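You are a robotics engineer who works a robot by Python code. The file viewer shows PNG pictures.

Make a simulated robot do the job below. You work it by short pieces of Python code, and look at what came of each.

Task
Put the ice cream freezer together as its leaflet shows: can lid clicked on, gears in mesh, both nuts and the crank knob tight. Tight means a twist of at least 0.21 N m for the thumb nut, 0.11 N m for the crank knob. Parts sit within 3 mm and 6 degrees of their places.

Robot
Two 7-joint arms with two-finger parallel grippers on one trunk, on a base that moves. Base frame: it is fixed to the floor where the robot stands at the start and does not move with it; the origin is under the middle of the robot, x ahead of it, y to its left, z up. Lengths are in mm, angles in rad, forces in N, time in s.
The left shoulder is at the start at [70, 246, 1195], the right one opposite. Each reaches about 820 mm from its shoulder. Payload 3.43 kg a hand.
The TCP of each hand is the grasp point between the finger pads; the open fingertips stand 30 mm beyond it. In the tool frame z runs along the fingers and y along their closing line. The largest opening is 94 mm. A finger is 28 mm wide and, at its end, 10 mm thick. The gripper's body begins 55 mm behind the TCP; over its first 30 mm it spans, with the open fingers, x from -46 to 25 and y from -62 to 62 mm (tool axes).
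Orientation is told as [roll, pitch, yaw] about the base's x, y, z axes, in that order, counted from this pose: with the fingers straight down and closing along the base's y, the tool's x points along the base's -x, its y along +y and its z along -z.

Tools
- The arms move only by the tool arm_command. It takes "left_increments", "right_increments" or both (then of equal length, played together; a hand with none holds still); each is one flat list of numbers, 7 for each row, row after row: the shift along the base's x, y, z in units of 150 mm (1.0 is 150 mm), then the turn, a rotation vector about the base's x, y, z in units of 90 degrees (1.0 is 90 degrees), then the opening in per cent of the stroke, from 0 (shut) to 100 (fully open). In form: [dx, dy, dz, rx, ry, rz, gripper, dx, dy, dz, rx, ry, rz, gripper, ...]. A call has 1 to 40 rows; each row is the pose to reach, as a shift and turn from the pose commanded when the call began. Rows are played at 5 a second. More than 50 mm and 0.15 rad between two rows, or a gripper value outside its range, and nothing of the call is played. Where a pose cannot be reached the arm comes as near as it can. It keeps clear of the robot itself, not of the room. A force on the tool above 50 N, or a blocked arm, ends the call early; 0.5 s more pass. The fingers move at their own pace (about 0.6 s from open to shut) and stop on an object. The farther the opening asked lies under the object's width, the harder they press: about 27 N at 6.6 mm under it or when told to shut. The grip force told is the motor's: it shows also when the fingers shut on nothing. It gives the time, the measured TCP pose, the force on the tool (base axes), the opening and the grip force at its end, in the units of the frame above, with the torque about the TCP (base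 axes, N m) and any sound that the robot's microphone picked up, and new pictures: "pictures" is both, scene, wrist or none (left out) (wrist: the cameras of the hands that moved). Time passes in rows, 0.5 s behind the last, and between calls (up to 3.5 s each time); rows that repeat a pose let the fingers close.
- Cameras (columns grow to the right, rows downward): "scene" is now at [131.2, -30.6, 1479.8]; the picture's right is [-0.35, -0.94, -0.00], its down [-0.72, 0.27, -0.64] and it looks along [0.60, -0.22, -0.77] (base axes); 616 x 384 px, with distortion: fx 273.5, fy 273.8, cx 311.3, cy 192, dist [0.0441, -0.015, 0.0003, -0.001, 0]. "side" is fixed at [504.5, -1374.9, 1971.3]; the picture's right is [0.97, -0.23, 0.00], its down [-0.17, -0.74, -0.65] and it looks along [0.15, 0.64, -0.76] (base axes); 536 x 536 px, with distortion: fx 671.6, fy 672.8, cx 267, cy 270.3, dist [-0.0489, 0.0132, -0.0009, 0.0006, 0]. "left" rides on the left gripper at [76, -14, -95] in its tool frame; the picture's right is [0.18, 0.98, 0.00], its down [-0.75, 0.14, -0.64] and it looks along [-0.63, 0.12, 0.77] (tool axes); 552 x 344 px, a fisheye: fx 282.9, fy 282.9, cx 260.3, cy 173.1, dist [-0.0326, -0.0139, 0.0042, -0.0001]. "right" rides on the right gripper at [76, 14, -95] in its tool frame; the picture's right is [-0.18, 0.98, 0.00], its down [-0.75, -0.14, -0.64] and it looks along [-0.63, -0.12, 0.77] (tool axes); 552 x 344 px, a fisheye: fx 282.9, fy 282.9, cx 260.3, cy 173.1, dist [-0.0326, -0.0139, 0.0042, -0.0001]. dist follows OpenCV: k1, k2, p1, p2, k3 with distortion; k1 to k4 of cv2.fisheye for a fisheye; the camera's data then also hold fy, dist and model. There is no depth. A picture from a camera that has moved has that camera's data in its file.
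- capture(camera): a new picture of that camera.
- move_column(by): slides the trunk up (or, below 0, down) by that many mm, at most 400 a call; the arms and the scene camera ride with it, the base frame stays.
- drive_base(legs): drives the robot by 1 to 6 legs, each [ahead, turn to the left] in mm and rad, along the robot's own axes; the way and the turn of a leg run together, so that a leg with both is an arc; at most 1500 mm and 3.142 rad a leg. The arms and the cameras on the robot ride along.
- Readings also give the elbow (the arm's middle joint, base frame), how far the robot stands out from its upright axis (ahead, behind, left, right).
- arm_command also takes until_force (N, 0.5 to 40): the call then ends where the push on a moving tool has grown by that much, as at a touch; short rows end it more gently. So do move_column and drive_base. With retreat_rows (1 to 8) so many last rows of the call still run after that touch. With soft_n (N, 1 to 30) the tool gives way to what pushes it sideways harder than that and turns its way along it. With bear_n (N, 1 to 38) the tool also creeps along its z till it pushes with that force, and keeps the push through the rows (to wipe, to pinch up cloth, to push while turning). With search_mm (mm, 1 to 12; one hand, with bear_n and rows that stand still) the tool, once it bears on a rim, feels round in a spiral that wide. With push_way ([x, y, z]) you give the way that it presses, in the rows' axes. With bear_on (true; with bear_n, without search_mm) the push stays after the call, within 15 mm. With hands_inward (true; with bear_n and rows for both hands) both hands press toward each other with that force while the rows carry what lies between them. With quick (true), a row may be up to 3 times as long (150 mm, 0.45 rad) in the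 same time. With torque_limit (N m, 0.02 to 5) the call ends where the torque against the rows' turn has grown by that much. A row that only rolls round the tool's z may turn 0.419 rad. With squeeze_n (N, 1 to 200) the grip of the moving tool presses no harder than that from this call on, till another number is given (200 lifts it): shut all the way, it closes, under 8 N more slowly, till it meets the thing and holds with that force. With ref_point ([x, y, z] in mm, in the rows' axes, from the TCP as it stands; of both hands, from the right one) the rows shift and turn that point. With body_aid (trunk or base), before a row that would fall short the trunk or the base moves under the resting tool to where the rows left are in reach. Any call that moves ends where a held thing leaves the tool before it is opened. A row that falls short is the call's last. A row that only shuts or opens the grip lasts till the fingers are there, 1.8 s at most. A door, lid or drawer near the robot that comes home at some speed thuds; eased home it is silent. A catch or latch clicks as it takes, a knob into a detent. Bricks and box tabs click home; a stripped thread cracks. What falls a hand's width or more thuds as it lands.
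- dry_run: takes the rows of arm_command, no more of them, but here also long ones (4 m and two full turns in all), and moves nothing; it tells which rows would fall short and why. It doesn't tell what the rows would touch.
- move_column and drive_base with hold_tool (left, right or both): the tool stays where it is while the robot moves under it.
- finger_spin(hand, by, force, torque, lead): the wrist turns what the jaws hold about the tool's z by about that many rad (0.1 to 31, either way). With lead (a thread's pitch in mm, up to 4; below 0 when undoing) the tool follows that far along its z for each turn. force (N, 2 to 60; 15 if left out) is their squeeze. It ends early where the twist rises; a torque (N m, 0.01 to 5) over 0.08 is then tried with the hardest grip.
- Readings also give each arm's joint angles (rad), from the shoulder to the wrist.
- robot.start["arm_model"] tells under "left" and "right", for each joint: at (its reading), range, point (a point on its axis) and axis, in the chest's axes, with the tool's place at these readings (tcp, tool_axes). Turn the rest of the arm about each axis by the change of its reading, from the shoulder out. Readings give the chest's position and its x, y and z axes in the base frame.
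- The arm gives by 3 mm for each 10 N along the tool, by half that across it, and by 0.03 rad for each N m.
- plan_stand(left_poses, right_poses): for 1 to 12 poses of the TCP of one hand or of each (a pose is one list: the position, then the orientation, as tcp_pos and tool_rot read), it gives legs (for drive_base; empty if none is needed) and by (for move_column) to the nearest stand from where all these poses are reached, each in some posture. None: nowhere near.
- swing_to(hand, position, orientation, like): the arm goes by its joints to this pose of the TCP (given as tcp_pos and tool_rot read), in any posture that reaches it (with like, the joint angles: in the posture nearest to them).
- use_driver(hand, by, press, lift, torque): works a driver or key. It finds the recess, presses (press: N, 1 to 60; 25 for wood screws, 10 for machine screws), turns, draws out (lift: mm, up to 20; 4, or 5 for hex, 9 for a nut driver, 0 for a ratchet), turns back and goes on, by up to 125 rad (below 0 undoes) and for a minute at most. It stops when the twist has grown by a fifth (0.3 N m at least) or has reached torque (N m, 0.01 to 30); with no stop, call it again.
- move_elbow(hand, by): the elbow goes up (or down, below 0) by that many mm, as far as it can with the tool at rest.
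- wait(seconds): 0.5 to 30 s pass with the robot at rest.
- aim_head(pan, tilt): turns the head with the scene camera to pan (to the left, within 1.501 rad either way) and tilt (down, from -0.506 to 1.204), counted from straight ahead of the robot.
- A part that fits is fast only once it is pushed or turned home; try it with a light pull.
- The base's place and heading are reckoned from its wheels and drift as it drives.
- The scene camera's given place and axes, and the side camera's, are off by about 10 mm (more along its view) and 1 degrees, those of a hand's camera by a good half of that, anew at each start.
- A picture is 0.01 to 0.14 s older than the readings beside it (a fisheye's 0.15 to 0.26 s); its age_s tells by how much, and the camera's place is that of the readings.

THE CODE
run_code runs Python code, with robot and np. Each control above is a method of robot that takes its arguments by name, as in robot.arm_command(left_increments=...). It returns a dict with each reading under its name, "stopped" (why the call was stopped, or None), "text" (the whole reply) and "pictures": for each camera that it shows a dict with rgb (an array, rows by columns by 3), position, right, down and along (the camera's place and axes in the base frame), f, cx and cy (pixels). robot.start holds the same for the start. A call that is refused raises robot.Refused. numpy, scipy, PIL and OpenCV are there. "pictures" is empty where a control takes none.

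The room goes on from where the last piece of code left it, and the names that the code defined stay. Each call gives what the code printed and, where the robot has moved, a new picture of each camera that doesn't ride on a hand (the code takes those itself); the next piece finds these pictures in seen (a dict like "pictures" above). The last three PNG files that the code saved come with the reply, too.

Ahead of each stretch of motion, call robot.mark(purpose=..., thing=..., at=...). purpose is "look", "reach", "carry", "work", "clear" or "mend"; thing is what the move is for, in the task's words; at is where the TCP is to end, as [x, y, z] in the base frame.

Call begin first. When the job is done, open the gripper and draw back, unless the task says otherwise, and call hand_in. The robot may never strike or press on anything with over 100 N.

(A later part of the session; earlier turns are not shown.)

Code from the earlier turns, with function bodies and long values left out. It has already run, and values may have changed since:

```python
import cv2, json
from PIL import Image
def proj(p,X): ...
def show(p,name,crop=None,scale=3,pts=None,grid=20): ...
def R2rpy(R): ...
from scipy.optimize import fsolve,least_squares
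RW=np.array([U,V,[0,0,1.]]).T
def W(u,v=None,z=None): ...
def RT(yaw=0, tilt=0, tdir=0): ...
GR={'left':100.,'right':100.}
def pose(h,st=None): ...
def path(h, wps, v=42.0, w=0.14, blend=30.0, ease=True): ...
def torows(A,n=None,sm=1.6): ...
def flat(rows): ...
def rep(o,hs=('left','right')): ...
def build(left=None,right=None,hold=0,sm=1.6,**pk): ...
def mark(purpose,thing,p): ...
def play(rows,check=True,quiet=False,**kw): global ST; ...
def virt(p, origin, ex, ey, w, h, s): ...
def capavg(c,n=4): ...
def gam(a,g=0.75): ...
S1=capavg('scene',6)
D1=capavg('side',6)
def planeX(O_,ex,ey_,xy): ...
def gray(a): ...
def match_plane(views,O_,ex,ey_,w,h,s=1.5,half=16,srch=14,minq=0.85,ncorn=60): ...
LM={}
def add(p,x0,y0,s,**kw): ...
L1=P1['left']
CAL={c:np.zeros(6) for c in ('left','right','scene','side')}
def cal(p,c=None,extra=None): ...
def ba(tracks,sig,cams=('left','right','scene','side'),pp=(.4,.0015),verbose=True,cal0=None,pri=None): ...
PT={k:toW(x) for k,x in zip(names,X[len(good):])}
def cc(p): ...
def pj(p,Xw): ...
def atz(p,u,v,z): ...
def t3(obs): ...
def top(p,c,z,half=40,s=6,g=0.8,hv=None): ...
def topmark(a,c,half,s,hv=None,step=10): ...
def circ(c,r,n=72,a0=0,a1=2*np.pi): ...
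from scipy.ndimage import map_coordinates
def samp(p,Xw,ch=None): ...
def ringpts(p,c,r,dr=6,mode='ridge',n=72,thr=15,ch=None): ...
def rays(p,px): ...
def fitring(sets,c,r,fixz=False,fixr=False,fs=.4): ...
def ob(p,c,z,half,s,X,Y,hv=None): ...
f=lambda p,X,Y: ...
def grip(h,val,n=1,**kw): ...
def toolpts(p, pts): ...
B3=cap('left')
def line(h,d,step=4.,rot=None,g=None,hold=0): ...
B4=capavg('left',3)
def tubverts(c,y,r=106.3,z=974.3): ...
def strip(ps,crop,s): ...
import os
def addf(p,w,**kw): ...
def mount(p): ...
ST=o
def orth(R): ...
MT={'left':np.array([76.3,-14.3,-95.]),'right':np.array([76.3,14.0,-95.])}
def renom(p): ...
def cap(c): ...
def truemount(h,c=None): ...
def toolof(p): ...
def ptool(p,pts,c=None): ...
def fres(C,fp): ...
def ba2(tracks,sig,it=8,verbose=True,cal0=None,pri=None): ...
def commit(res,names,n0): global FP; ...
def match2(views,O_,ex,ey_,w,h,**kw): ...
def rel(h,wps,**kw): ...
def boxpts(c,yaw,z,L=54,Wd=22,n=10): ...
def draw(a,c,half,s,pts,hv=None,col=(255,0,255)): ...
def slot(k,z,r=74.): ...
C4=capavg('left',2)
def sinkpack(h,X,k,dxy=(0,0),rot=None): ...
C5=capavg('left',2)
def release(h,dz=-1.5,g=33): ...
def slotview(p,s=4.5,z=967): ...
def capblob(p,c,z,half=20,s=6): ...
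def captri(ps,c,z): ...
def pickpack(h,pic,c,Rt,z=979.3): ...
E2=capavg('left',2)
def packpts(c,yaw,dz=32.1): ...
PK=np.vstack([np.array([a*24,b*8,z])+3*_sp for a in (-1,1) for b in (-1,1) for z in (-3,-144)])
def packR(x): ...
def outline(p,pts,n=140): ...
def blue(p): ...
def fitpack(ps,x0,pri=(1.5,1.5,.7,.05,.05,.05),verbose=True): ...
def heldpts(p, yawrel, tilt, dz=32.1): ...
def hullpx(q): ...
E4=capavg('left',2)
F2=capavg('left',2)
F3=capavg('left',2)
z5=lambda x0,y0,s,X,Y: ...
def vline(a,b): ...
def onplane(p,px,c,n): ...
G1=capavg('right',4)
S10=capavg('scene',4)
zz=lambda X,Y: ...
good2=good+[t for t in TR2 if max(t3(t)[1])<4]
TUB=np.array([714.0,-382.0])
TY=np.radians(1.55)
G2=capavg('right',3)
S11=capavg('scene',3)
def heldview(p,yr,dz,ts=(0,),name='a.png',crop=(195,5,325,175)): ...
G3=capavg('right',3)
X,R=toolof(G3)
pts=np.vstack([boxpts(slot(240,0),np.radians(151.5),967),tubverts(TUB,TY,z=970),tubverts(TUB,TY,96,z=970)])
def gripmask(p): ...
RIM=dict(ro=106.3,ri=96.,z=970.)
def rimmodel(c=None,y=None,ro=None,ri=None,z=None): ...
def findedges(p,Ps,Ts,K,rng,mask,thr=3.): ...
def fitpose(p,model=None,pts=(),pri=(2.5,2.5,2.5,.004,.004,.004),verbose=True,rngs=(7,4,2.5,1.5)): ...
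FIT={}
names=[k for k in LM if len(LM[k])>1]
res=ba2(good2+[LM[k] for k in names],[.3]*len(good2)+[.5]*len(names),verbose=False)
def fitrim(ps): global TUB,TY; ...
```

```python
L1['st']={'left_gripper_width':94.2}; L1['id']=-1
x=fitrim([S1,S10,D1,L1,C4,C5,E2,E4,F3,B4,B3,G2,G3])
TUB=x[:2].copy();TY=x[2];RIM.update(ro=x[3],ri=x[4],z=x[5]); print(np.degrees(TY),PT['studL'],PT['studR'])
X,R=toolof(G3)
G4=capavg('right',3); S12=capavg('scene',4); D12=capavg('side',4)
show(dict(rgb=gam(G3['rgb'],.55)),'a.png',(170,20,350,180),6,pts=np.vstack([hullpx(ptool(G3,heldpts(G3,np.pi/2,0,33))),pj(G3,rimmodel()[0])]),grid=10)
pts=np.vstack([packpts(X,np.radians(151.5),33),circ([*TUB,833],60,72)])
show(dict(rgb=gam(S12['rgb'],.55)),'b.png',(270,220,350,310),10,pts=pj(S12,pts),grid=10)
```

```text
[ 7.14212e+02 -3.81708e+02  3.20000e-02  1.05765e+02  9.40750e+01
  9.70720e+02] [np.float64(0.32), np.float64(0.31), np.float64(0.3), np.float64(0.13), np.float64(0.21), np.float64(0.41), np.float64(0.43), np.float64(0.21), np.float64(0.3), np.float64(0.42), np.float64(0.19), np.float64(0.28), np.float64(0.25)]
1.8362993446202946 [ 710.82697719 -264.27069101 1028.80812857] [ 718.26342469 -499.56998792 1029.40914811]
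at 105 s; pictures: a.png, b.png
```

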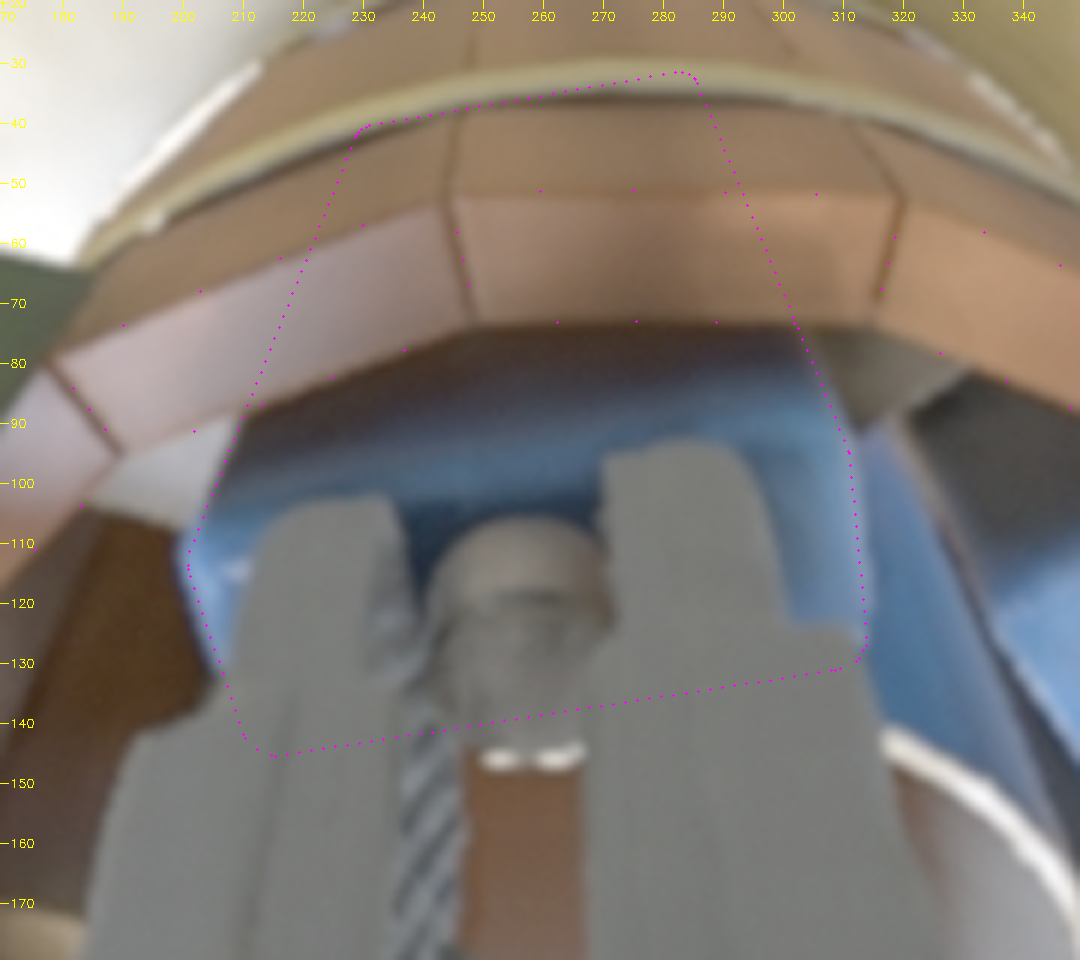

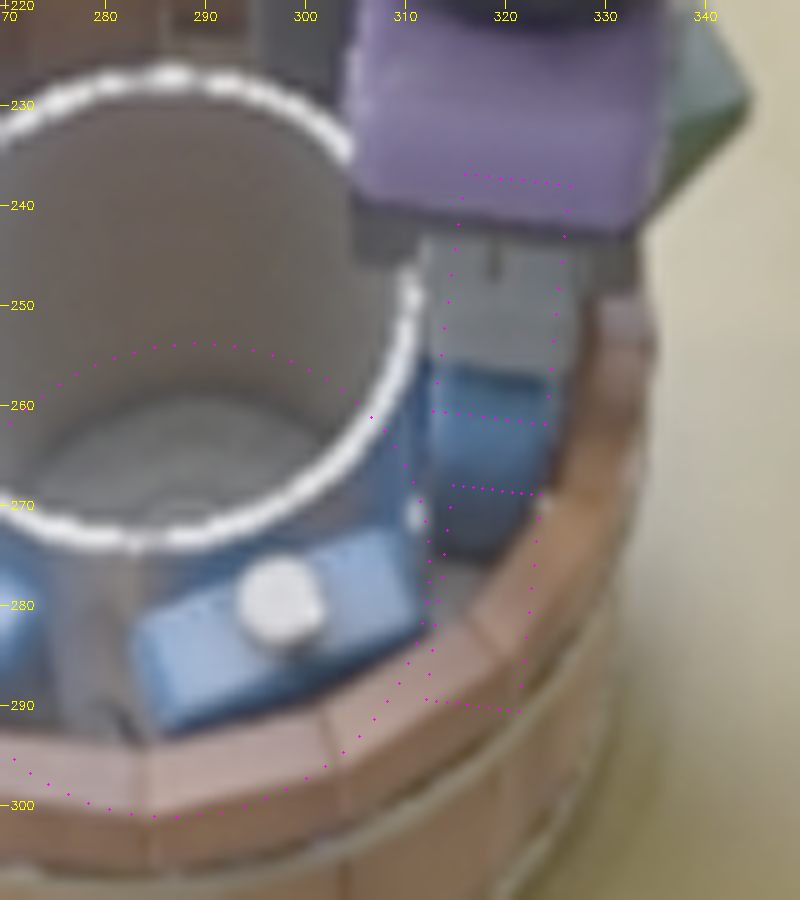

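```python
r=np.array([[-.5,-.9,0.5,-.0074,.004,0,0]]+[[-.5,-.9,-3.5*k,-.0074,.004,0,0] for k in range(0,8)],float)
play({'right':r},until_force=4)
G5=capavg('right',3); fitpose(G5)
```

```text
t=107 stopped=stopped in row 9 (right hand): the force on the tool changed by as much as was asked; the commanded pose now lies on the row's line, as far along as the tool got
 right p=[ 678.  -446.1 1001.4] rpy=[1.000e-03 7.000e-03 1.075e+00] F=[ 0.1  0.4 -2.6] T=[ 0.01 -0.04  0.01] w=15.0 gf=27.4 q=[ 2.46  0.58  0.67  2.24 -0.8  -1.13  0.38]
 right joints allow a turn about the tool's z of: [3.84, -3.84] | stopped in row 9 (right hand): the force on the tool changed by as much as was asked; the commanded pose now lies on the row's line, as far along as the tool got
right 47 n 81 med 0.2 extra [ 0.3 -1.3  0.5] [-0.002   0.0063 -0.001 ] tool [ 677.8 -447.2 1000.4] shift [-0.3 -1.  -1.3] [-0.002  0.01   1.07 ]
at 107 s; pictures: scene, side
```

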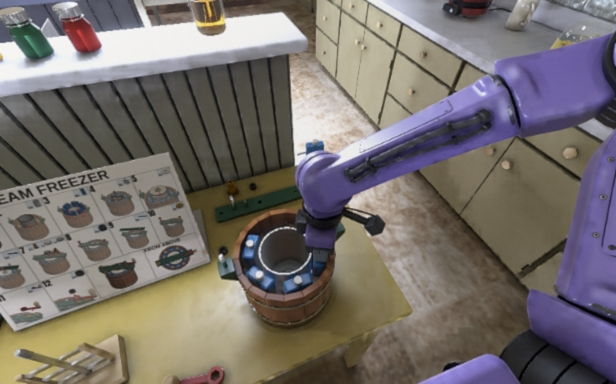

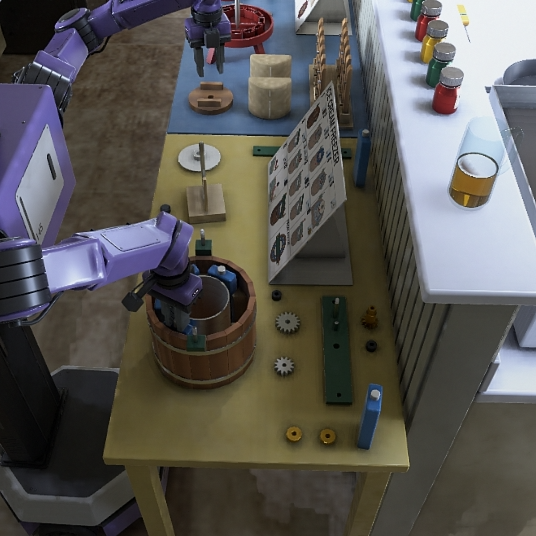

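```python
p,R=pose('right'); mark('clear','ice pack',p+[0,0,70])
release('right',-1.2,23)
y6=np.radians(-10.4); t6=np.radians(22); R6=RT(y6,t6,y6); e6=np.array([np.cos(y6),np.sin(y6),0])
g6=np.array([1035,-577,0])-4.2*e6+[0,0,980.9]; pre=g6-R6[:,2]*50
mark('reach','ice pack',g6)
rows=build(right=[([p[0],p[1],1030],None,23,20),([p[0]+15,p[1],1095],None,28),([880,-530,1085],RT(np.radians(10),t6*.7,y6),36),(pre,R6,36,30)])
play(rows)
H1=capavg('right',3); S13=capavg('scene',3)
c6=capblob(H1,[1035,-577],957.5,10); print(c6,toolof(H1)[0])
Image.fromarray(draw(topmark(top(H1,c6,946,40,6),c6,40,6),c6,40,6,boxpts(c6,np.radians(79.6),946))).save('b.png')
show(H1,'a.png',scale=2,pts=pj(H1,np.array([PT[k] for k in PT])))
Image.fromarray(slotview(S13)).save('c.png')
```

```text
t=112 stopped=None
 right p=[1011.5 -573.2 1026.1] rpy=[ 0.003 -0.376 -0.186] F=[ 0.7 -0.  -0.7] T=[-0.02 -0.04  0.  ] w=33.1 gf=0.0 q=[ 2.04  0.31  0.55  0.99 -0.59 -1.03  0.81]
 right joints allow a turn about the tool's z of: [2.618, -4.014]
[1036.         -575.33333333  957.5       ] [1011.89493566 -573.12667414 1026.69848703]
at 112 s; pictures: scene, side, b.png, a.png, c.png
```

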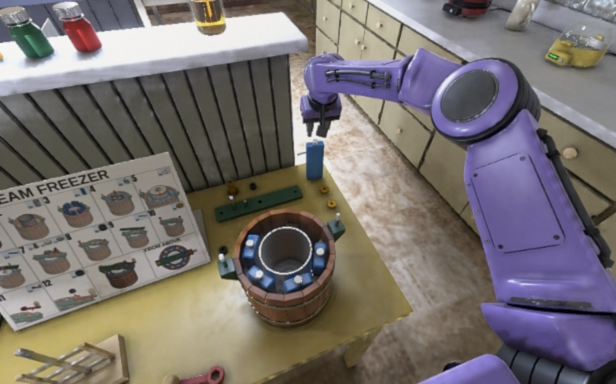

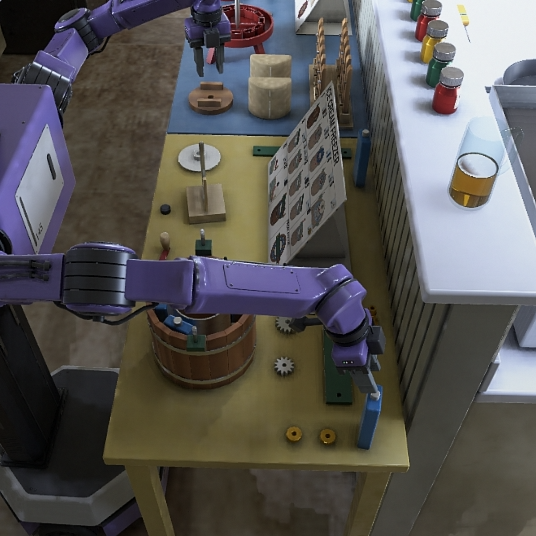

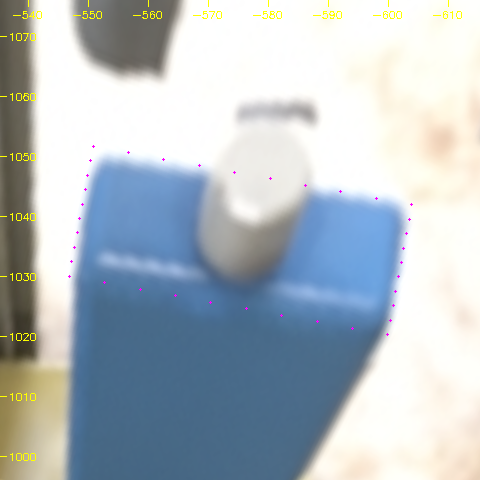

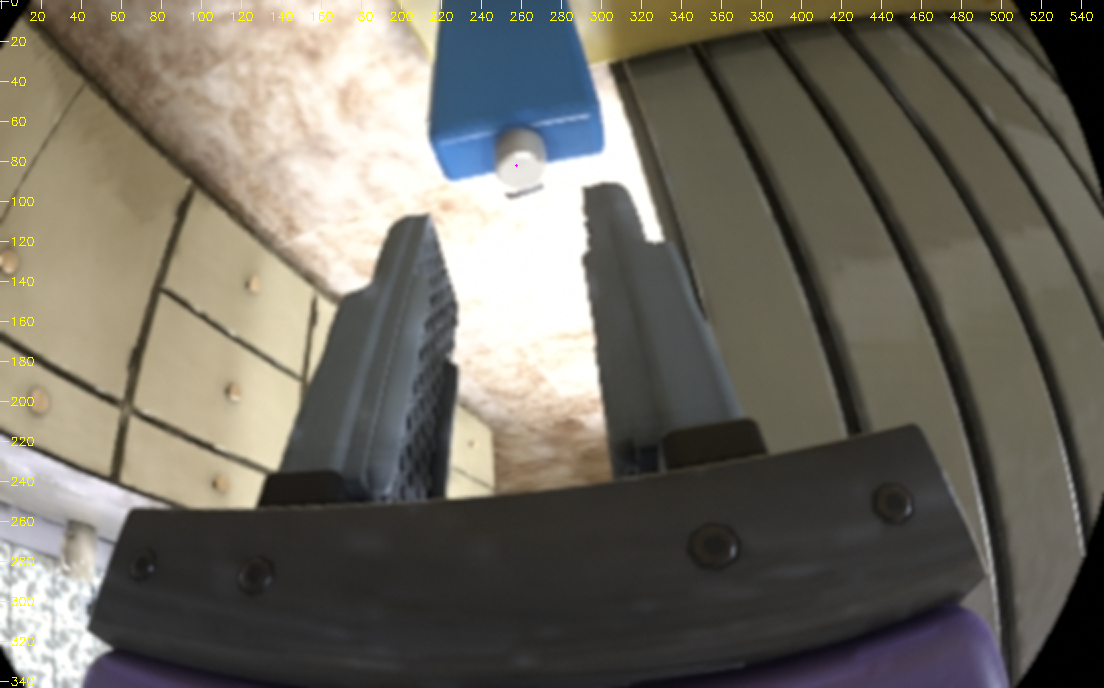

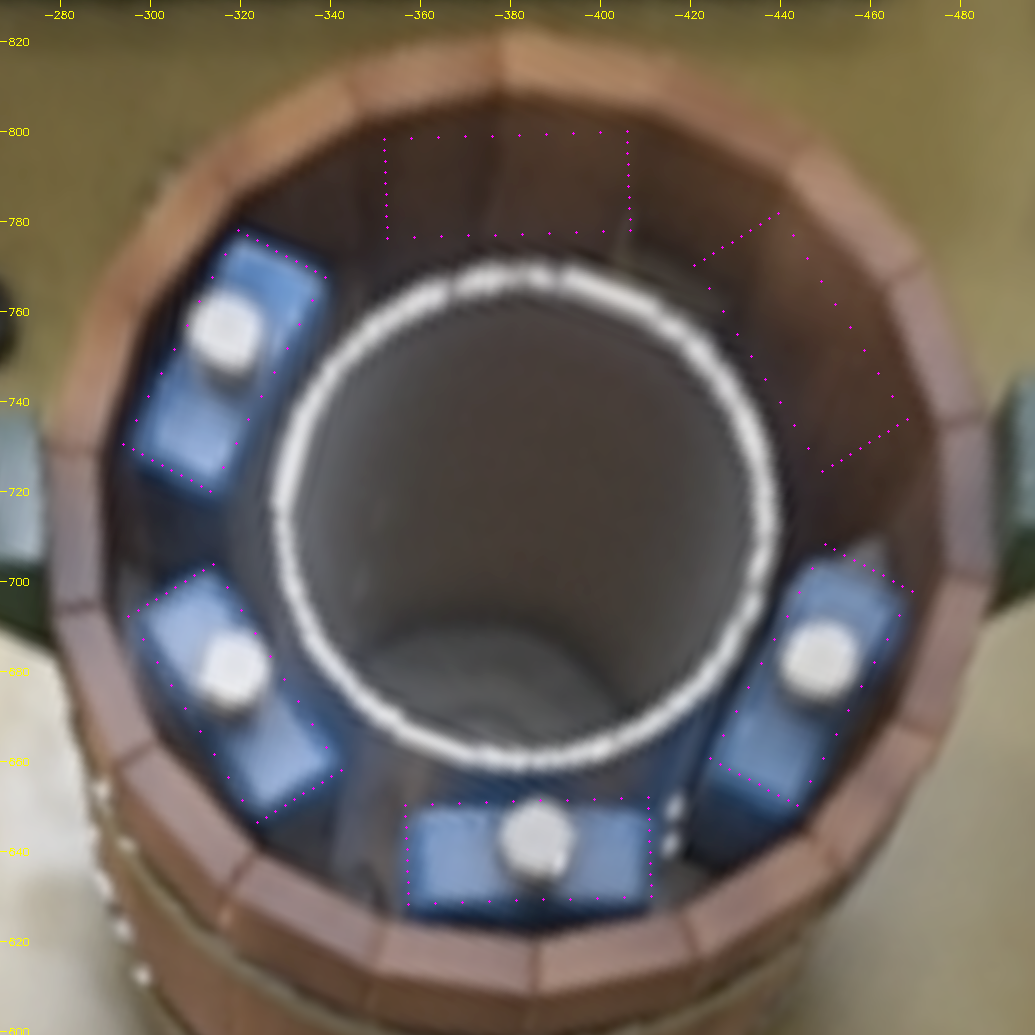

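```python
y6=np.radians(-8.6); R6=RT(y6,t6,y6); e6=np.array([np.cos(y6),np.sin(y6),0]); c6=np.array([1035.8,-575.2,947])
g6=c6-4.2*e6+[0,0,33.6]; X,R=toolof(H1); d=g6-X
mark('reach','ice pack',g6)
play(rel('right',[(d+[0,0,16],R6,33,25),(d,R6,33,14)]),quiet=True)
H2=cap('right')
grip('right',0); assert 12<ST['right_gripper_width']<19
p,R=pose('right'); ys=TY+np.radians(-60); Rs=RT(ys,t6,ys); es=np.array([np.cos(ys),np.sin(ys),0]); hov=slot(300,1168)-4.2*es
mark('carry','ice pack',hov-[0,0,167])
play(build(right=[(p+[-3,0,35],None,0,25),([960,-535,1170],RT(np.radians(-20),t6,np.radians(-20)),0,36),(hov+[15,0,20],Rs,0,36),(hov,None,0,20)],hold=1))
H3=capavg('right',3); S14=capavg('scene',3); D14=capavg('side',3); fitpose(H3)
def packfull(c,yaw,tilt=(0,0)): x=np.r_[c,yaw,tilt]; return x[:3]+PK@packR(x).T
X,R=toolof(H3); ct=X+4.2*es-[0,0,33.6]; print(ct,slot(300,0))
pts=packfull(ct,ys+np.pi/2)
show(dict(rgb=gam(H3['rgb'],.6)),'a.png',(150,0,370,180),5,pts=hullpx(pj(H3,pts)),grid=10)
show(dict(rgb=gam(S14['rgb'],.6)),'b.png',(250,140,350,270),7,pts=hullpx(pj(S14,pts)),grid=10)
show(dict(rgb=gam(D14['rgb'],.6)),'c.png',(170,220,270,350),7,pts=hullpx(pj(D14,pts)),grid=10)
```

```text
t=114 stopped=None
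 right p=[1031.6 -575.6  981.9] rpy=[ 0.001 -0.389 -0.147] F=[ 0.7 -1.   0.6] T=[-0.01  0.01 -0.01] w=14.8 gf=26.3 q=[ 1.87  0.26  0.57  0.82 -0.58 -0.99  0.7 ]
 right joints allow a turn about the tool's z of: [2.618, -3.84] | left_mean force: [-0.53, 0.02, -0.06] | right_mean force: [-0.3, -0.3, 1.12]
t=118 stopped=None
 right p=[ 752.6 -438.4 1167.2] rpy=[-0.004 -0.38  -1.017] F=[-0.7 -0.2 -1.2] T=[-0.03  0.02  0.04] w=14.8 gf=26.8 q=[ 2.92  0.07  0.55  1.9  -0.23 -1.35  2.18]
 right joints allow a turn about the tool's z of: [0.873, -6.283]
right 51 n 3 med 0.03 extra [-0.1  0.3  0.2] [0.0002 0.     0.0001] tool [ 751.7 -439.5 1167.2] shift [ 0.  -0.3  0.2] [-0.003 -0.38  -1.017]
[ 753.94692202 -443.07997385 1133.61848852] [ 753.24620249 -444.57547357    0.        ]
at 118 s; pictures: scene, side, a.png, b.png, c.png
```

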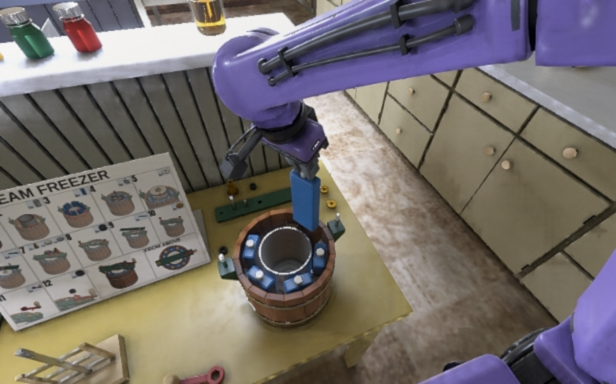

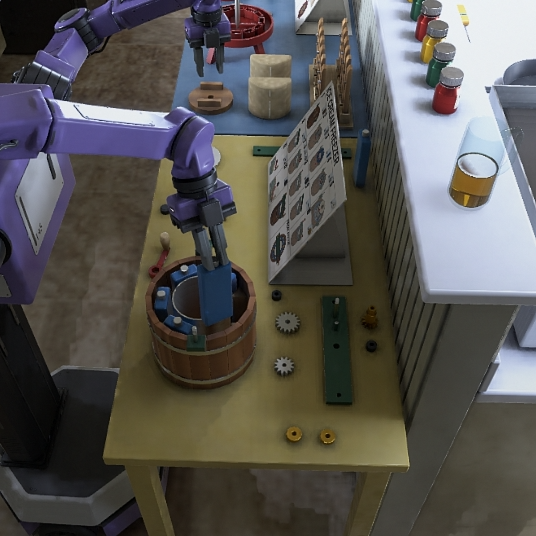

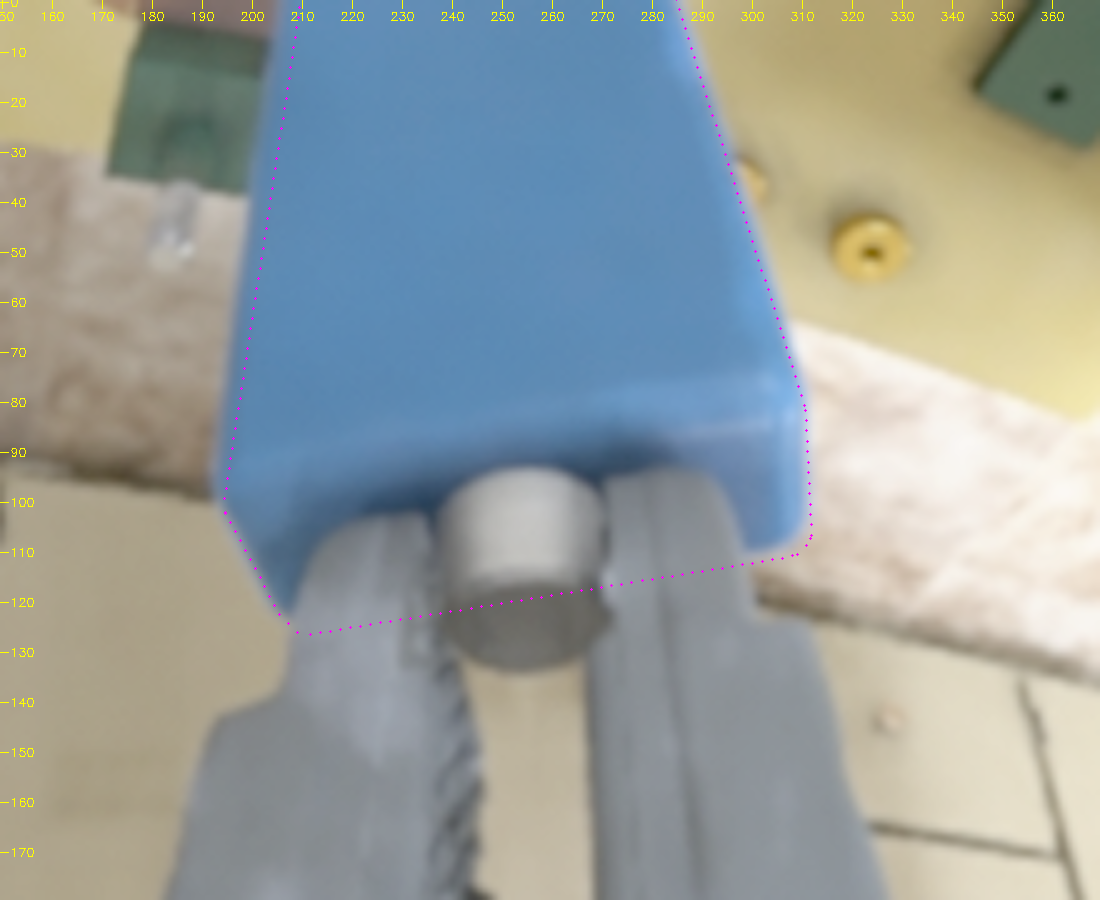

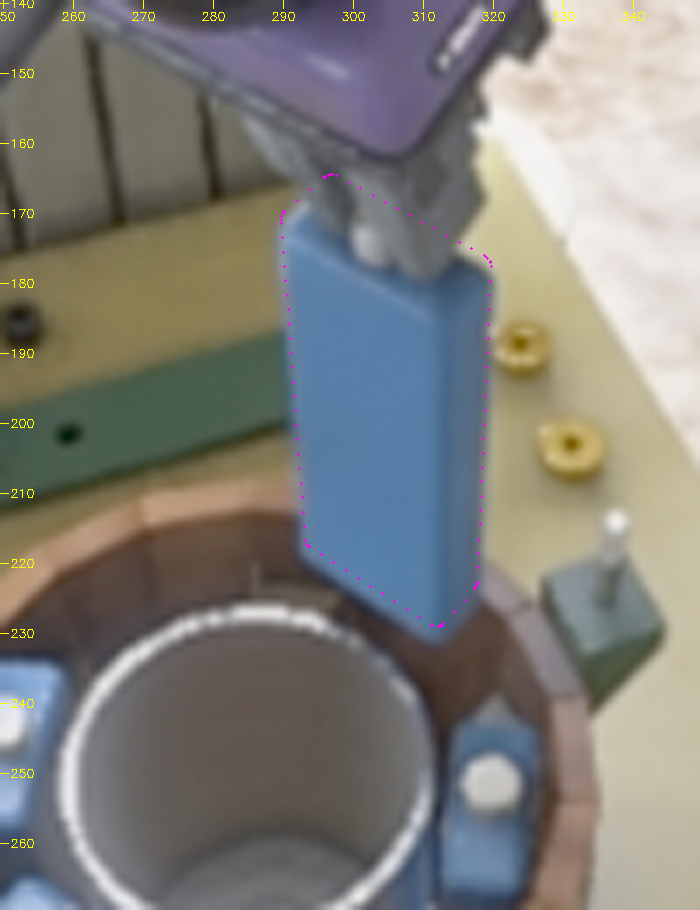

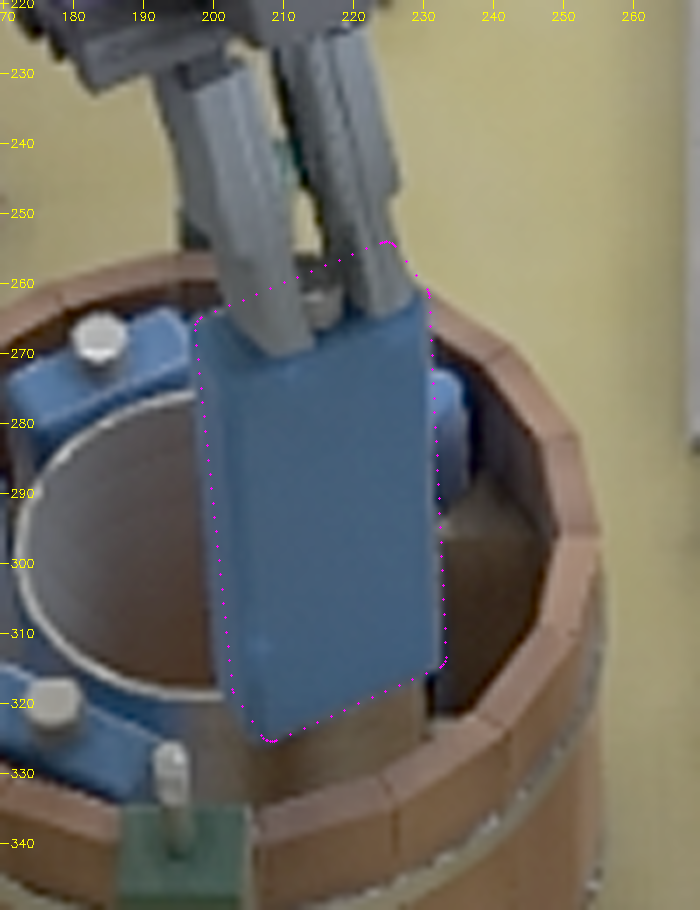

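```python
def fitpack(ps,x0,pri=(2,2,1.,.05,.05,.05),verbose=True,zmax=-10):
    x=np.array(x0,float); lum=[cv2.GaussianBlur(np.sqrt(gray(p['rgb']))*16,(0,0),.5) for p in ps]; bl=[blue(p) for p in ps]
    for it,rng in enumerate((4,3,2,1.5)):
        pts=x[:3]+PK@packR(x).T; obs=[]
        for p,im,ch in zip(ps,lum,bl):
            a,b,f=outline(p,pts); M=PK[a]*(1-f[:,None])+PK[b]*f[:,None]; q=pj(p,x[:3]+M@packR(x).T)
            t=np.roll(q,-1,0)-np.roll(q,1,0); t/=np.linalg.norm(t,axis=1,keepdims=True); n=np.c_[t[:,1],-t[:,0]]; n*=np.sign(((q-q.mean(0))*n).sum(1))[:,None]
            s=np.arange(-rng-3,rng+3.01,.1); Q=q[:,None]+n[:,None]*s[None,:,None]; I=map_coordinates(im,[Q[...,1],Q[...,0]],order=3,cval=np.nan); B=map_coordinates(ch,[Q[...,1],Q[...,0]],order=1,cval=np.nan)
            g=np.nan_to_num(np.abs(I[:,35:-25]-I[:,25:-35])); db=np.nan_to_num(B[:,:-60]-B[:,60:]); sc=g*np.clip(db,0,.3); k=sc.argmax(1); ar=np.arange(len(k))
            ok=(g[ar,k]>6)&(db[ar,k]>.15)&(k>0)&(k<g.shape[1]-1)&(M[:,2]<zmax)
            obs.append((p,M[ok],q[ok]+n[ok]*s[k[ok]+30,None],n[ok]))
        def res(y): return np.concatenate([((pj(p,y[:3]+M@packR(y).T)-e)*n).sum(1)/.7 for p,M,e,n in obs if len(M)]+[(y-x0)/pri])
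        s_=least_squares(res,x,loss='soft_l1',x_scale=[1,1,1,.01,.01,.01]); x=s_.x
    if verbose: print('pack top',x[:3].round(1),'yaw %.1f'%np.degrees(x[3]),'tilt',x[4:].round(3),'bottom',(x[:3]+packR(x)@[0,0,-147]).round(1),[len(o[1]) for o in obs],'res %.2f'%np.median(np.abs(s_.fun)))
    return x,obs
x0=np.r_[ct,ys+np.pi/2,0,0]
fitpack([S14,D14],x0); x,obs=fitpack([S14,D14,H3],x0)
pts=x[:3]+PK@packR(x).T
show(dict(rgb=gam(S14['rgb'],.6)),'b.png',(270,150,340,250),8,pts=hullpx(pj(S14,pts)),grid=10)
show(dict(rgb=gam(D14['rgb'],.6)),'c.png',(180,240,250,340),8,pts=hullpx(pj(D14,pts)),grid=10)
Image.fromarray(np.hstack([np.array(Image.open(n)) for n in ('b.png','c.png')])).save('a.png'); os.remove('b.png'); os.remove('c.png')
```

```text
pack top [ 752.8 -443.2 1129.1] yaw 31.9 tilt [0.008 0.015] bottom [ 750.7 -442.   982.1] [94, 73] res 0.55
pack top [ 753.  -442.1 1129. ] yaw 31.2 tilt [-0.001  0.017] bottom [ 750.4 -442.2  982.1] [93, 74, 28] res 0.55
at 118 s; pictures: a.png
```

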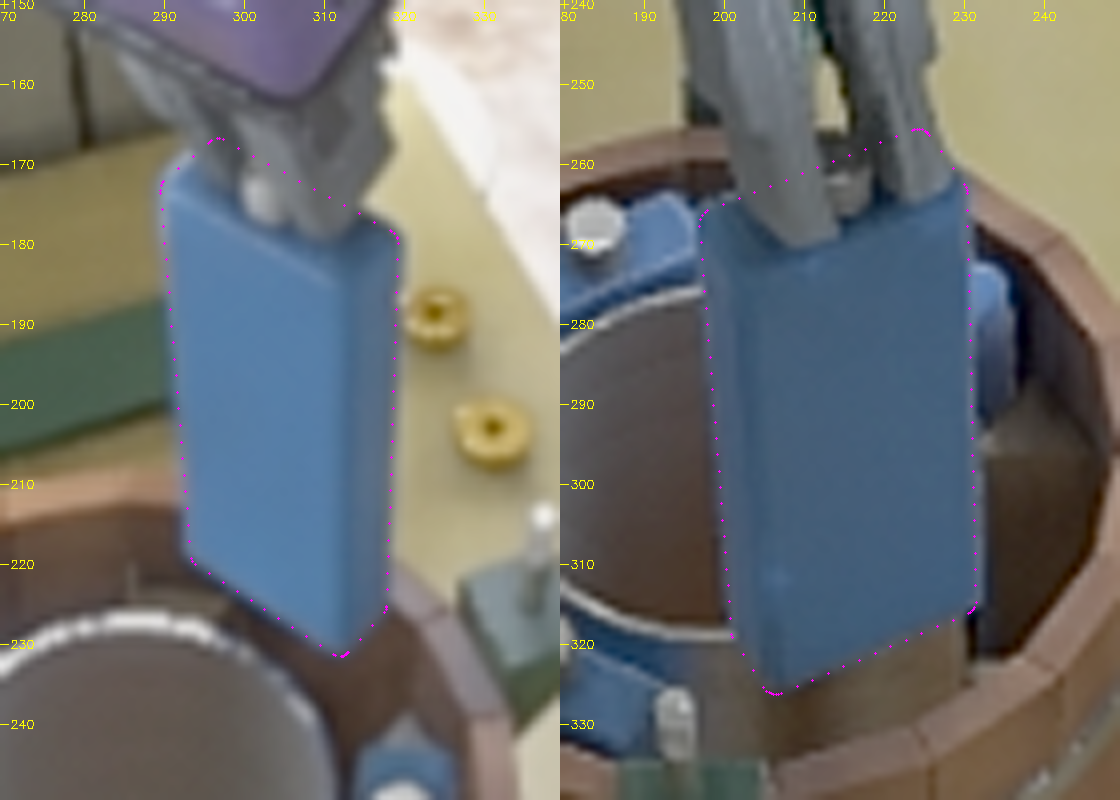

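```python
def sink2(h,dxy,rot,dz,thing,at,f=4,step=5):
    mark('carry',thing,at); n=int(np.ceil(abs(dz)/step)); zs=np.linspace(0,dz,n+1)[1:]; k=np.minimum(1,np.arange(1,n+1)/2)
    return play({h:np.c_[dxy[0]*k,dxy[1]*k,zs,np.outer(k,rot),np.full(n,GR[h])]},until_force=f)
sink2('right',(0.05,-2.3),np.array([-.003,-.016,0]),-171,'ice pack',slot(300,1001)-4.2*es)
H4=capavg('right',3); fitpose(H4); S15=capavg('scene',3); D15=capavg('side',3)
show(dict(rgb=gam(H4['rgb'],.7)),'a.png',scale=2.4,pts=np.vstack([pj(H4,boxpts(slot(300,0),TY+np.radians(30),967)),pj(H4,rimmodel()[0])]))
```

```text
t=119 stopped=stopped in row 5 (right hand): the force on the tool changed by as much as was asked; the commanded pose now lies on the row's line, as far along as the tool got
 right p=[ 752.3 -442.8 1154. ] rpy=[ 0.006 -0.393 -1.021] F=[-0.4  1.4 -2.8] T=[ 0.06 -0.   -0.01] w=14.8 gf=26.7 q=[ 2.87  0.13  0.58  1.93 -0.34 -1.35  2.26]
 right joints allow a turn about the tool's z of: [0.873, -6.283] | stopped in row 5 (right hand): the force on the tool changed by as much as was asked; the commanded pose now lies on the row's line, as far along as the tool got
right 54 n 4 med 0.03 extra [ 0.1 -0.5 -0.3] [-0.0004  0.     -0.0002] tool [ 752.5 -442.5 1153.1] shift [-0.   0.5 -0.3] [ 0.007 -0.392 -1.021]
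at 119 s; pictures: scene, side, a.png
```

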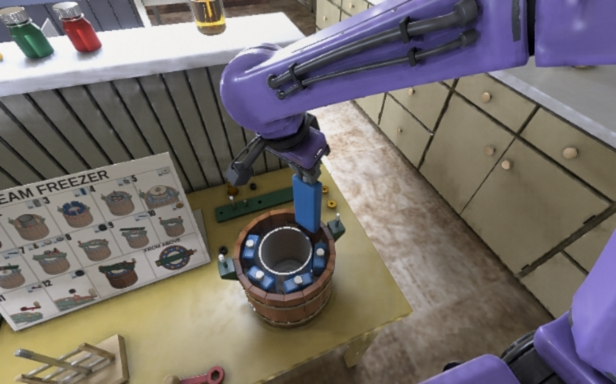

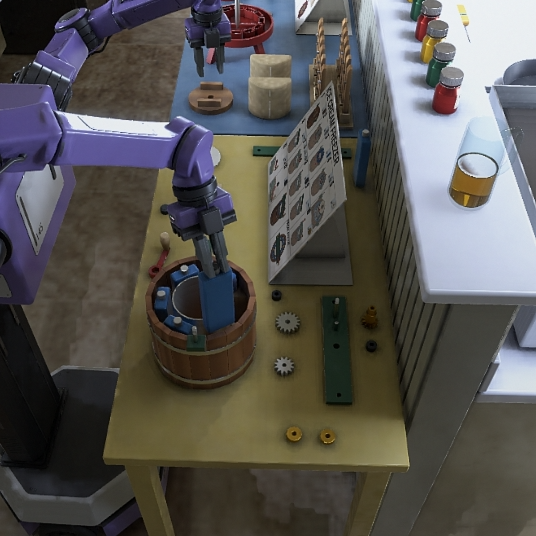

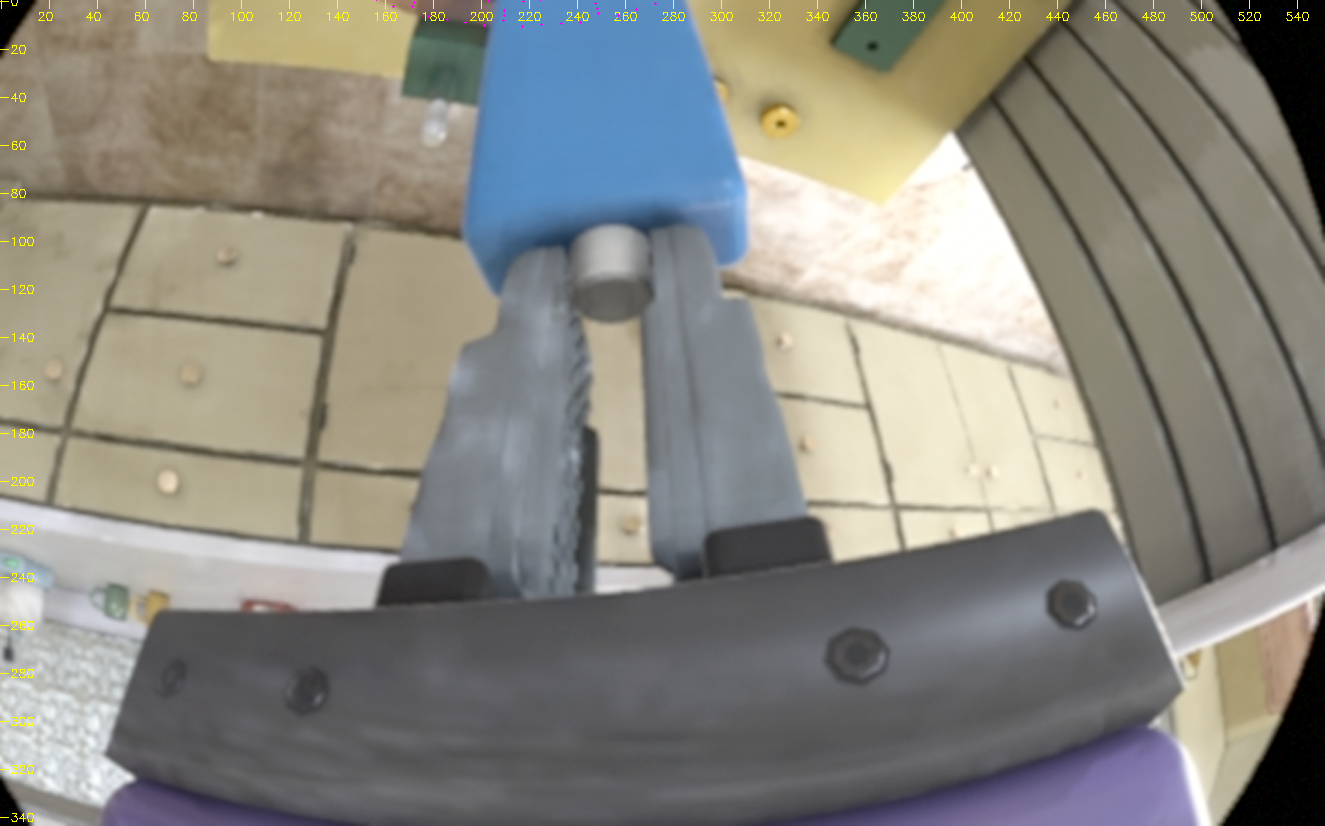

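```python
X,R=toolof(H4); ct=X+4.2*es-[0,0,36]
x0=np.r_[ct,ys+np.pi/2,0,0]
fitpack([S15,D15],x0,pri=(2,2,2,.05,.05,.05)); x,obs=fitpack([S15,D15,H4],x0,pri=(2,2,2,.05,.05,.05)); print(slot(300,0))
pts=x[:3]+PK@packR(x).T; ex=np.vstack([boxpts(slot(300,0),TY+np.radians(30),970)])
show(dict(rgb=gam(S15['rgb'],.6)),'b.png',(275,160,345,250),10,pts=np.vstack([hullpx(pj(S15,pts))[::2],pj(S15,rimmodel()[0])]),grid=10)
show(dict(rgb=gam(D15['rgb'],.6)),'c.png',(180,260,250,350),10,pts=np.vstack([hullpx(pj(D15,pts))[::2],pj(D15,rimmodel()[0])]),grid=10)
Image.fromarray(np.hstack([np.array(Image.open(n)) for n in ('b.png','c.png')])).save('a.png'); os.remove('b.png'); os.remove('c.png')
```

```text
pack top [ 754.2 -447.3 1114.6] yaw 33.4 tilt [ 0.    -0.005] bottom [ 754.9 -447.3  967.6] [96, 89] res 0.75
pack top [ 754.2 -445.  1114.7] yaw 31.5 tilt [-0.017 -0.002] bottom [ 754.4 -447.5  967.7] [93, 89, 34] res 0.80
[ 753.24620249 -444.57547357    0.        ]
at 119 s; pictures: a.png
```

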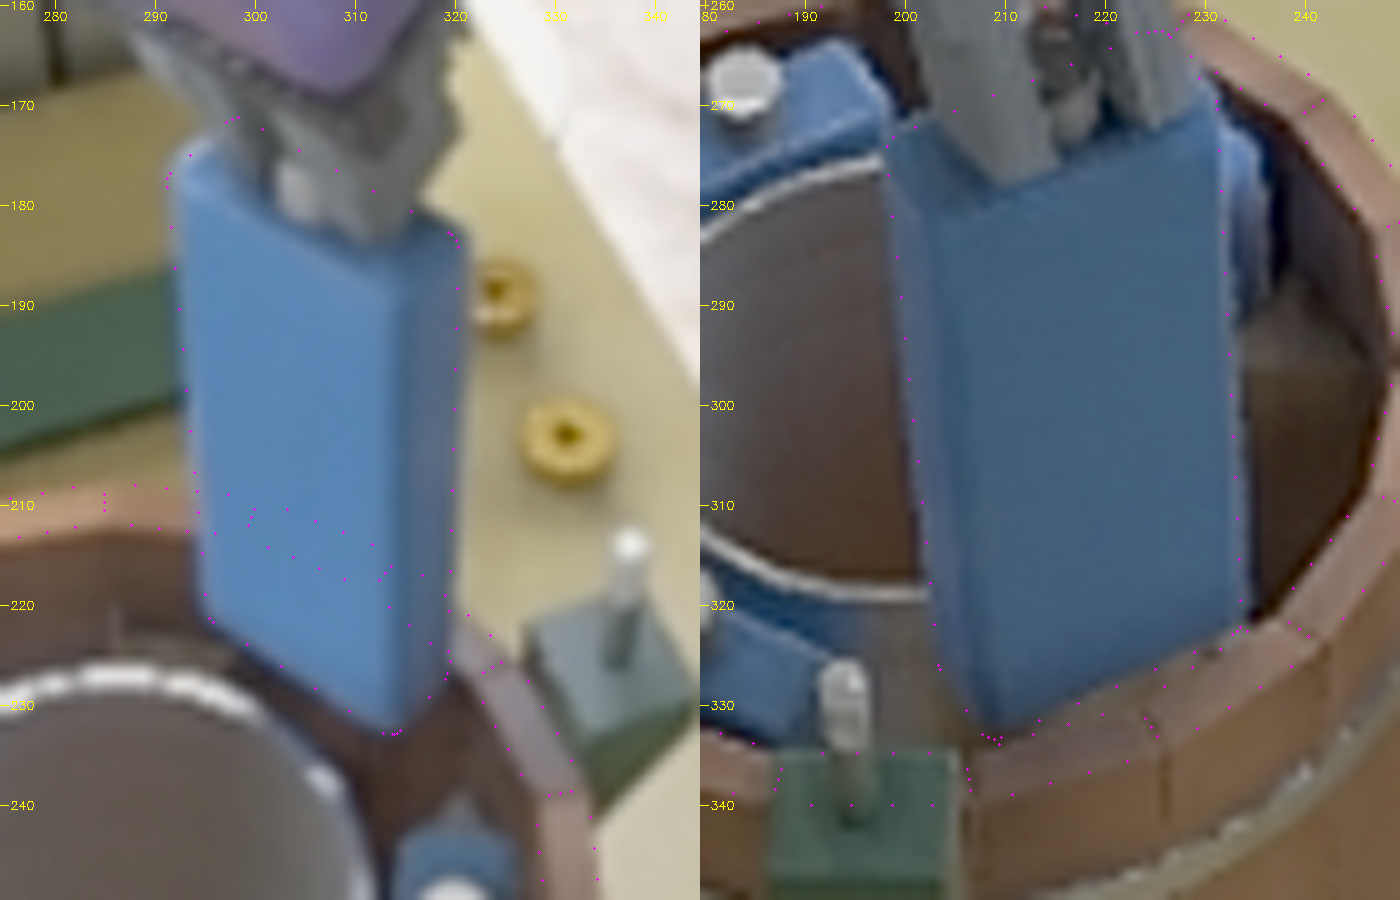

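```python
mark('carry','ice pack',slot(300,1001)-4.2*es)
n=32; r=np.array([[-.45,.7,1.0,.0105,.0065,0,0]]+[[-.45,.7,-5.0*k,.0105,.0065,0,0] for k in range(0,n)],float)
play({'right':r},until_force=4)
H5=capavg('right',3); fitpose(H5)
show(dict(rgb=gam(H5['rgb'],.7)),'a.png',scale=2.4,pts=np.vstack([pj(H5,boxpts(slot(300,0),TY+np.radians(30),967)),pj(H5,rimmodel()[0])]))
```

```text
t=126 stopped=stopped in row 33 (right hand): the force on the tool changed by as much as was asked; the commanded pose now lies on the row's line, as far along as the tool got
 right p=[ 752.  -441.9 1001.2] rpy=[ 0.009 -0.381 -1.02 ] F=[ 0.3 -0.  -2. ] T=[ 0.01 -0.03  0.  ] w=14.8 gf=26.7 q=[ 2.59 -0.02  0.5   2.02 -0.7  -0.93  2.42]
 right joints allow a turn about the tool's z of: [0.873, -6.109] | stopped in row 33 (right hand): the force on the tool changed by as much as was asked; the commanded pose now lies on the row's line, as far along as the tool got
right 57 n 64 med 0.11 extra [-0.3 -1.5 -0.4] [ 0.0053  0.0078 -0.0026] tool [ 751.5 -442.2 1000.9] shift [-1.3  0.3 -0.7] [ 0.007 -0.386 -1.028]
at 127 s; pictures: scene, side, a.png
```

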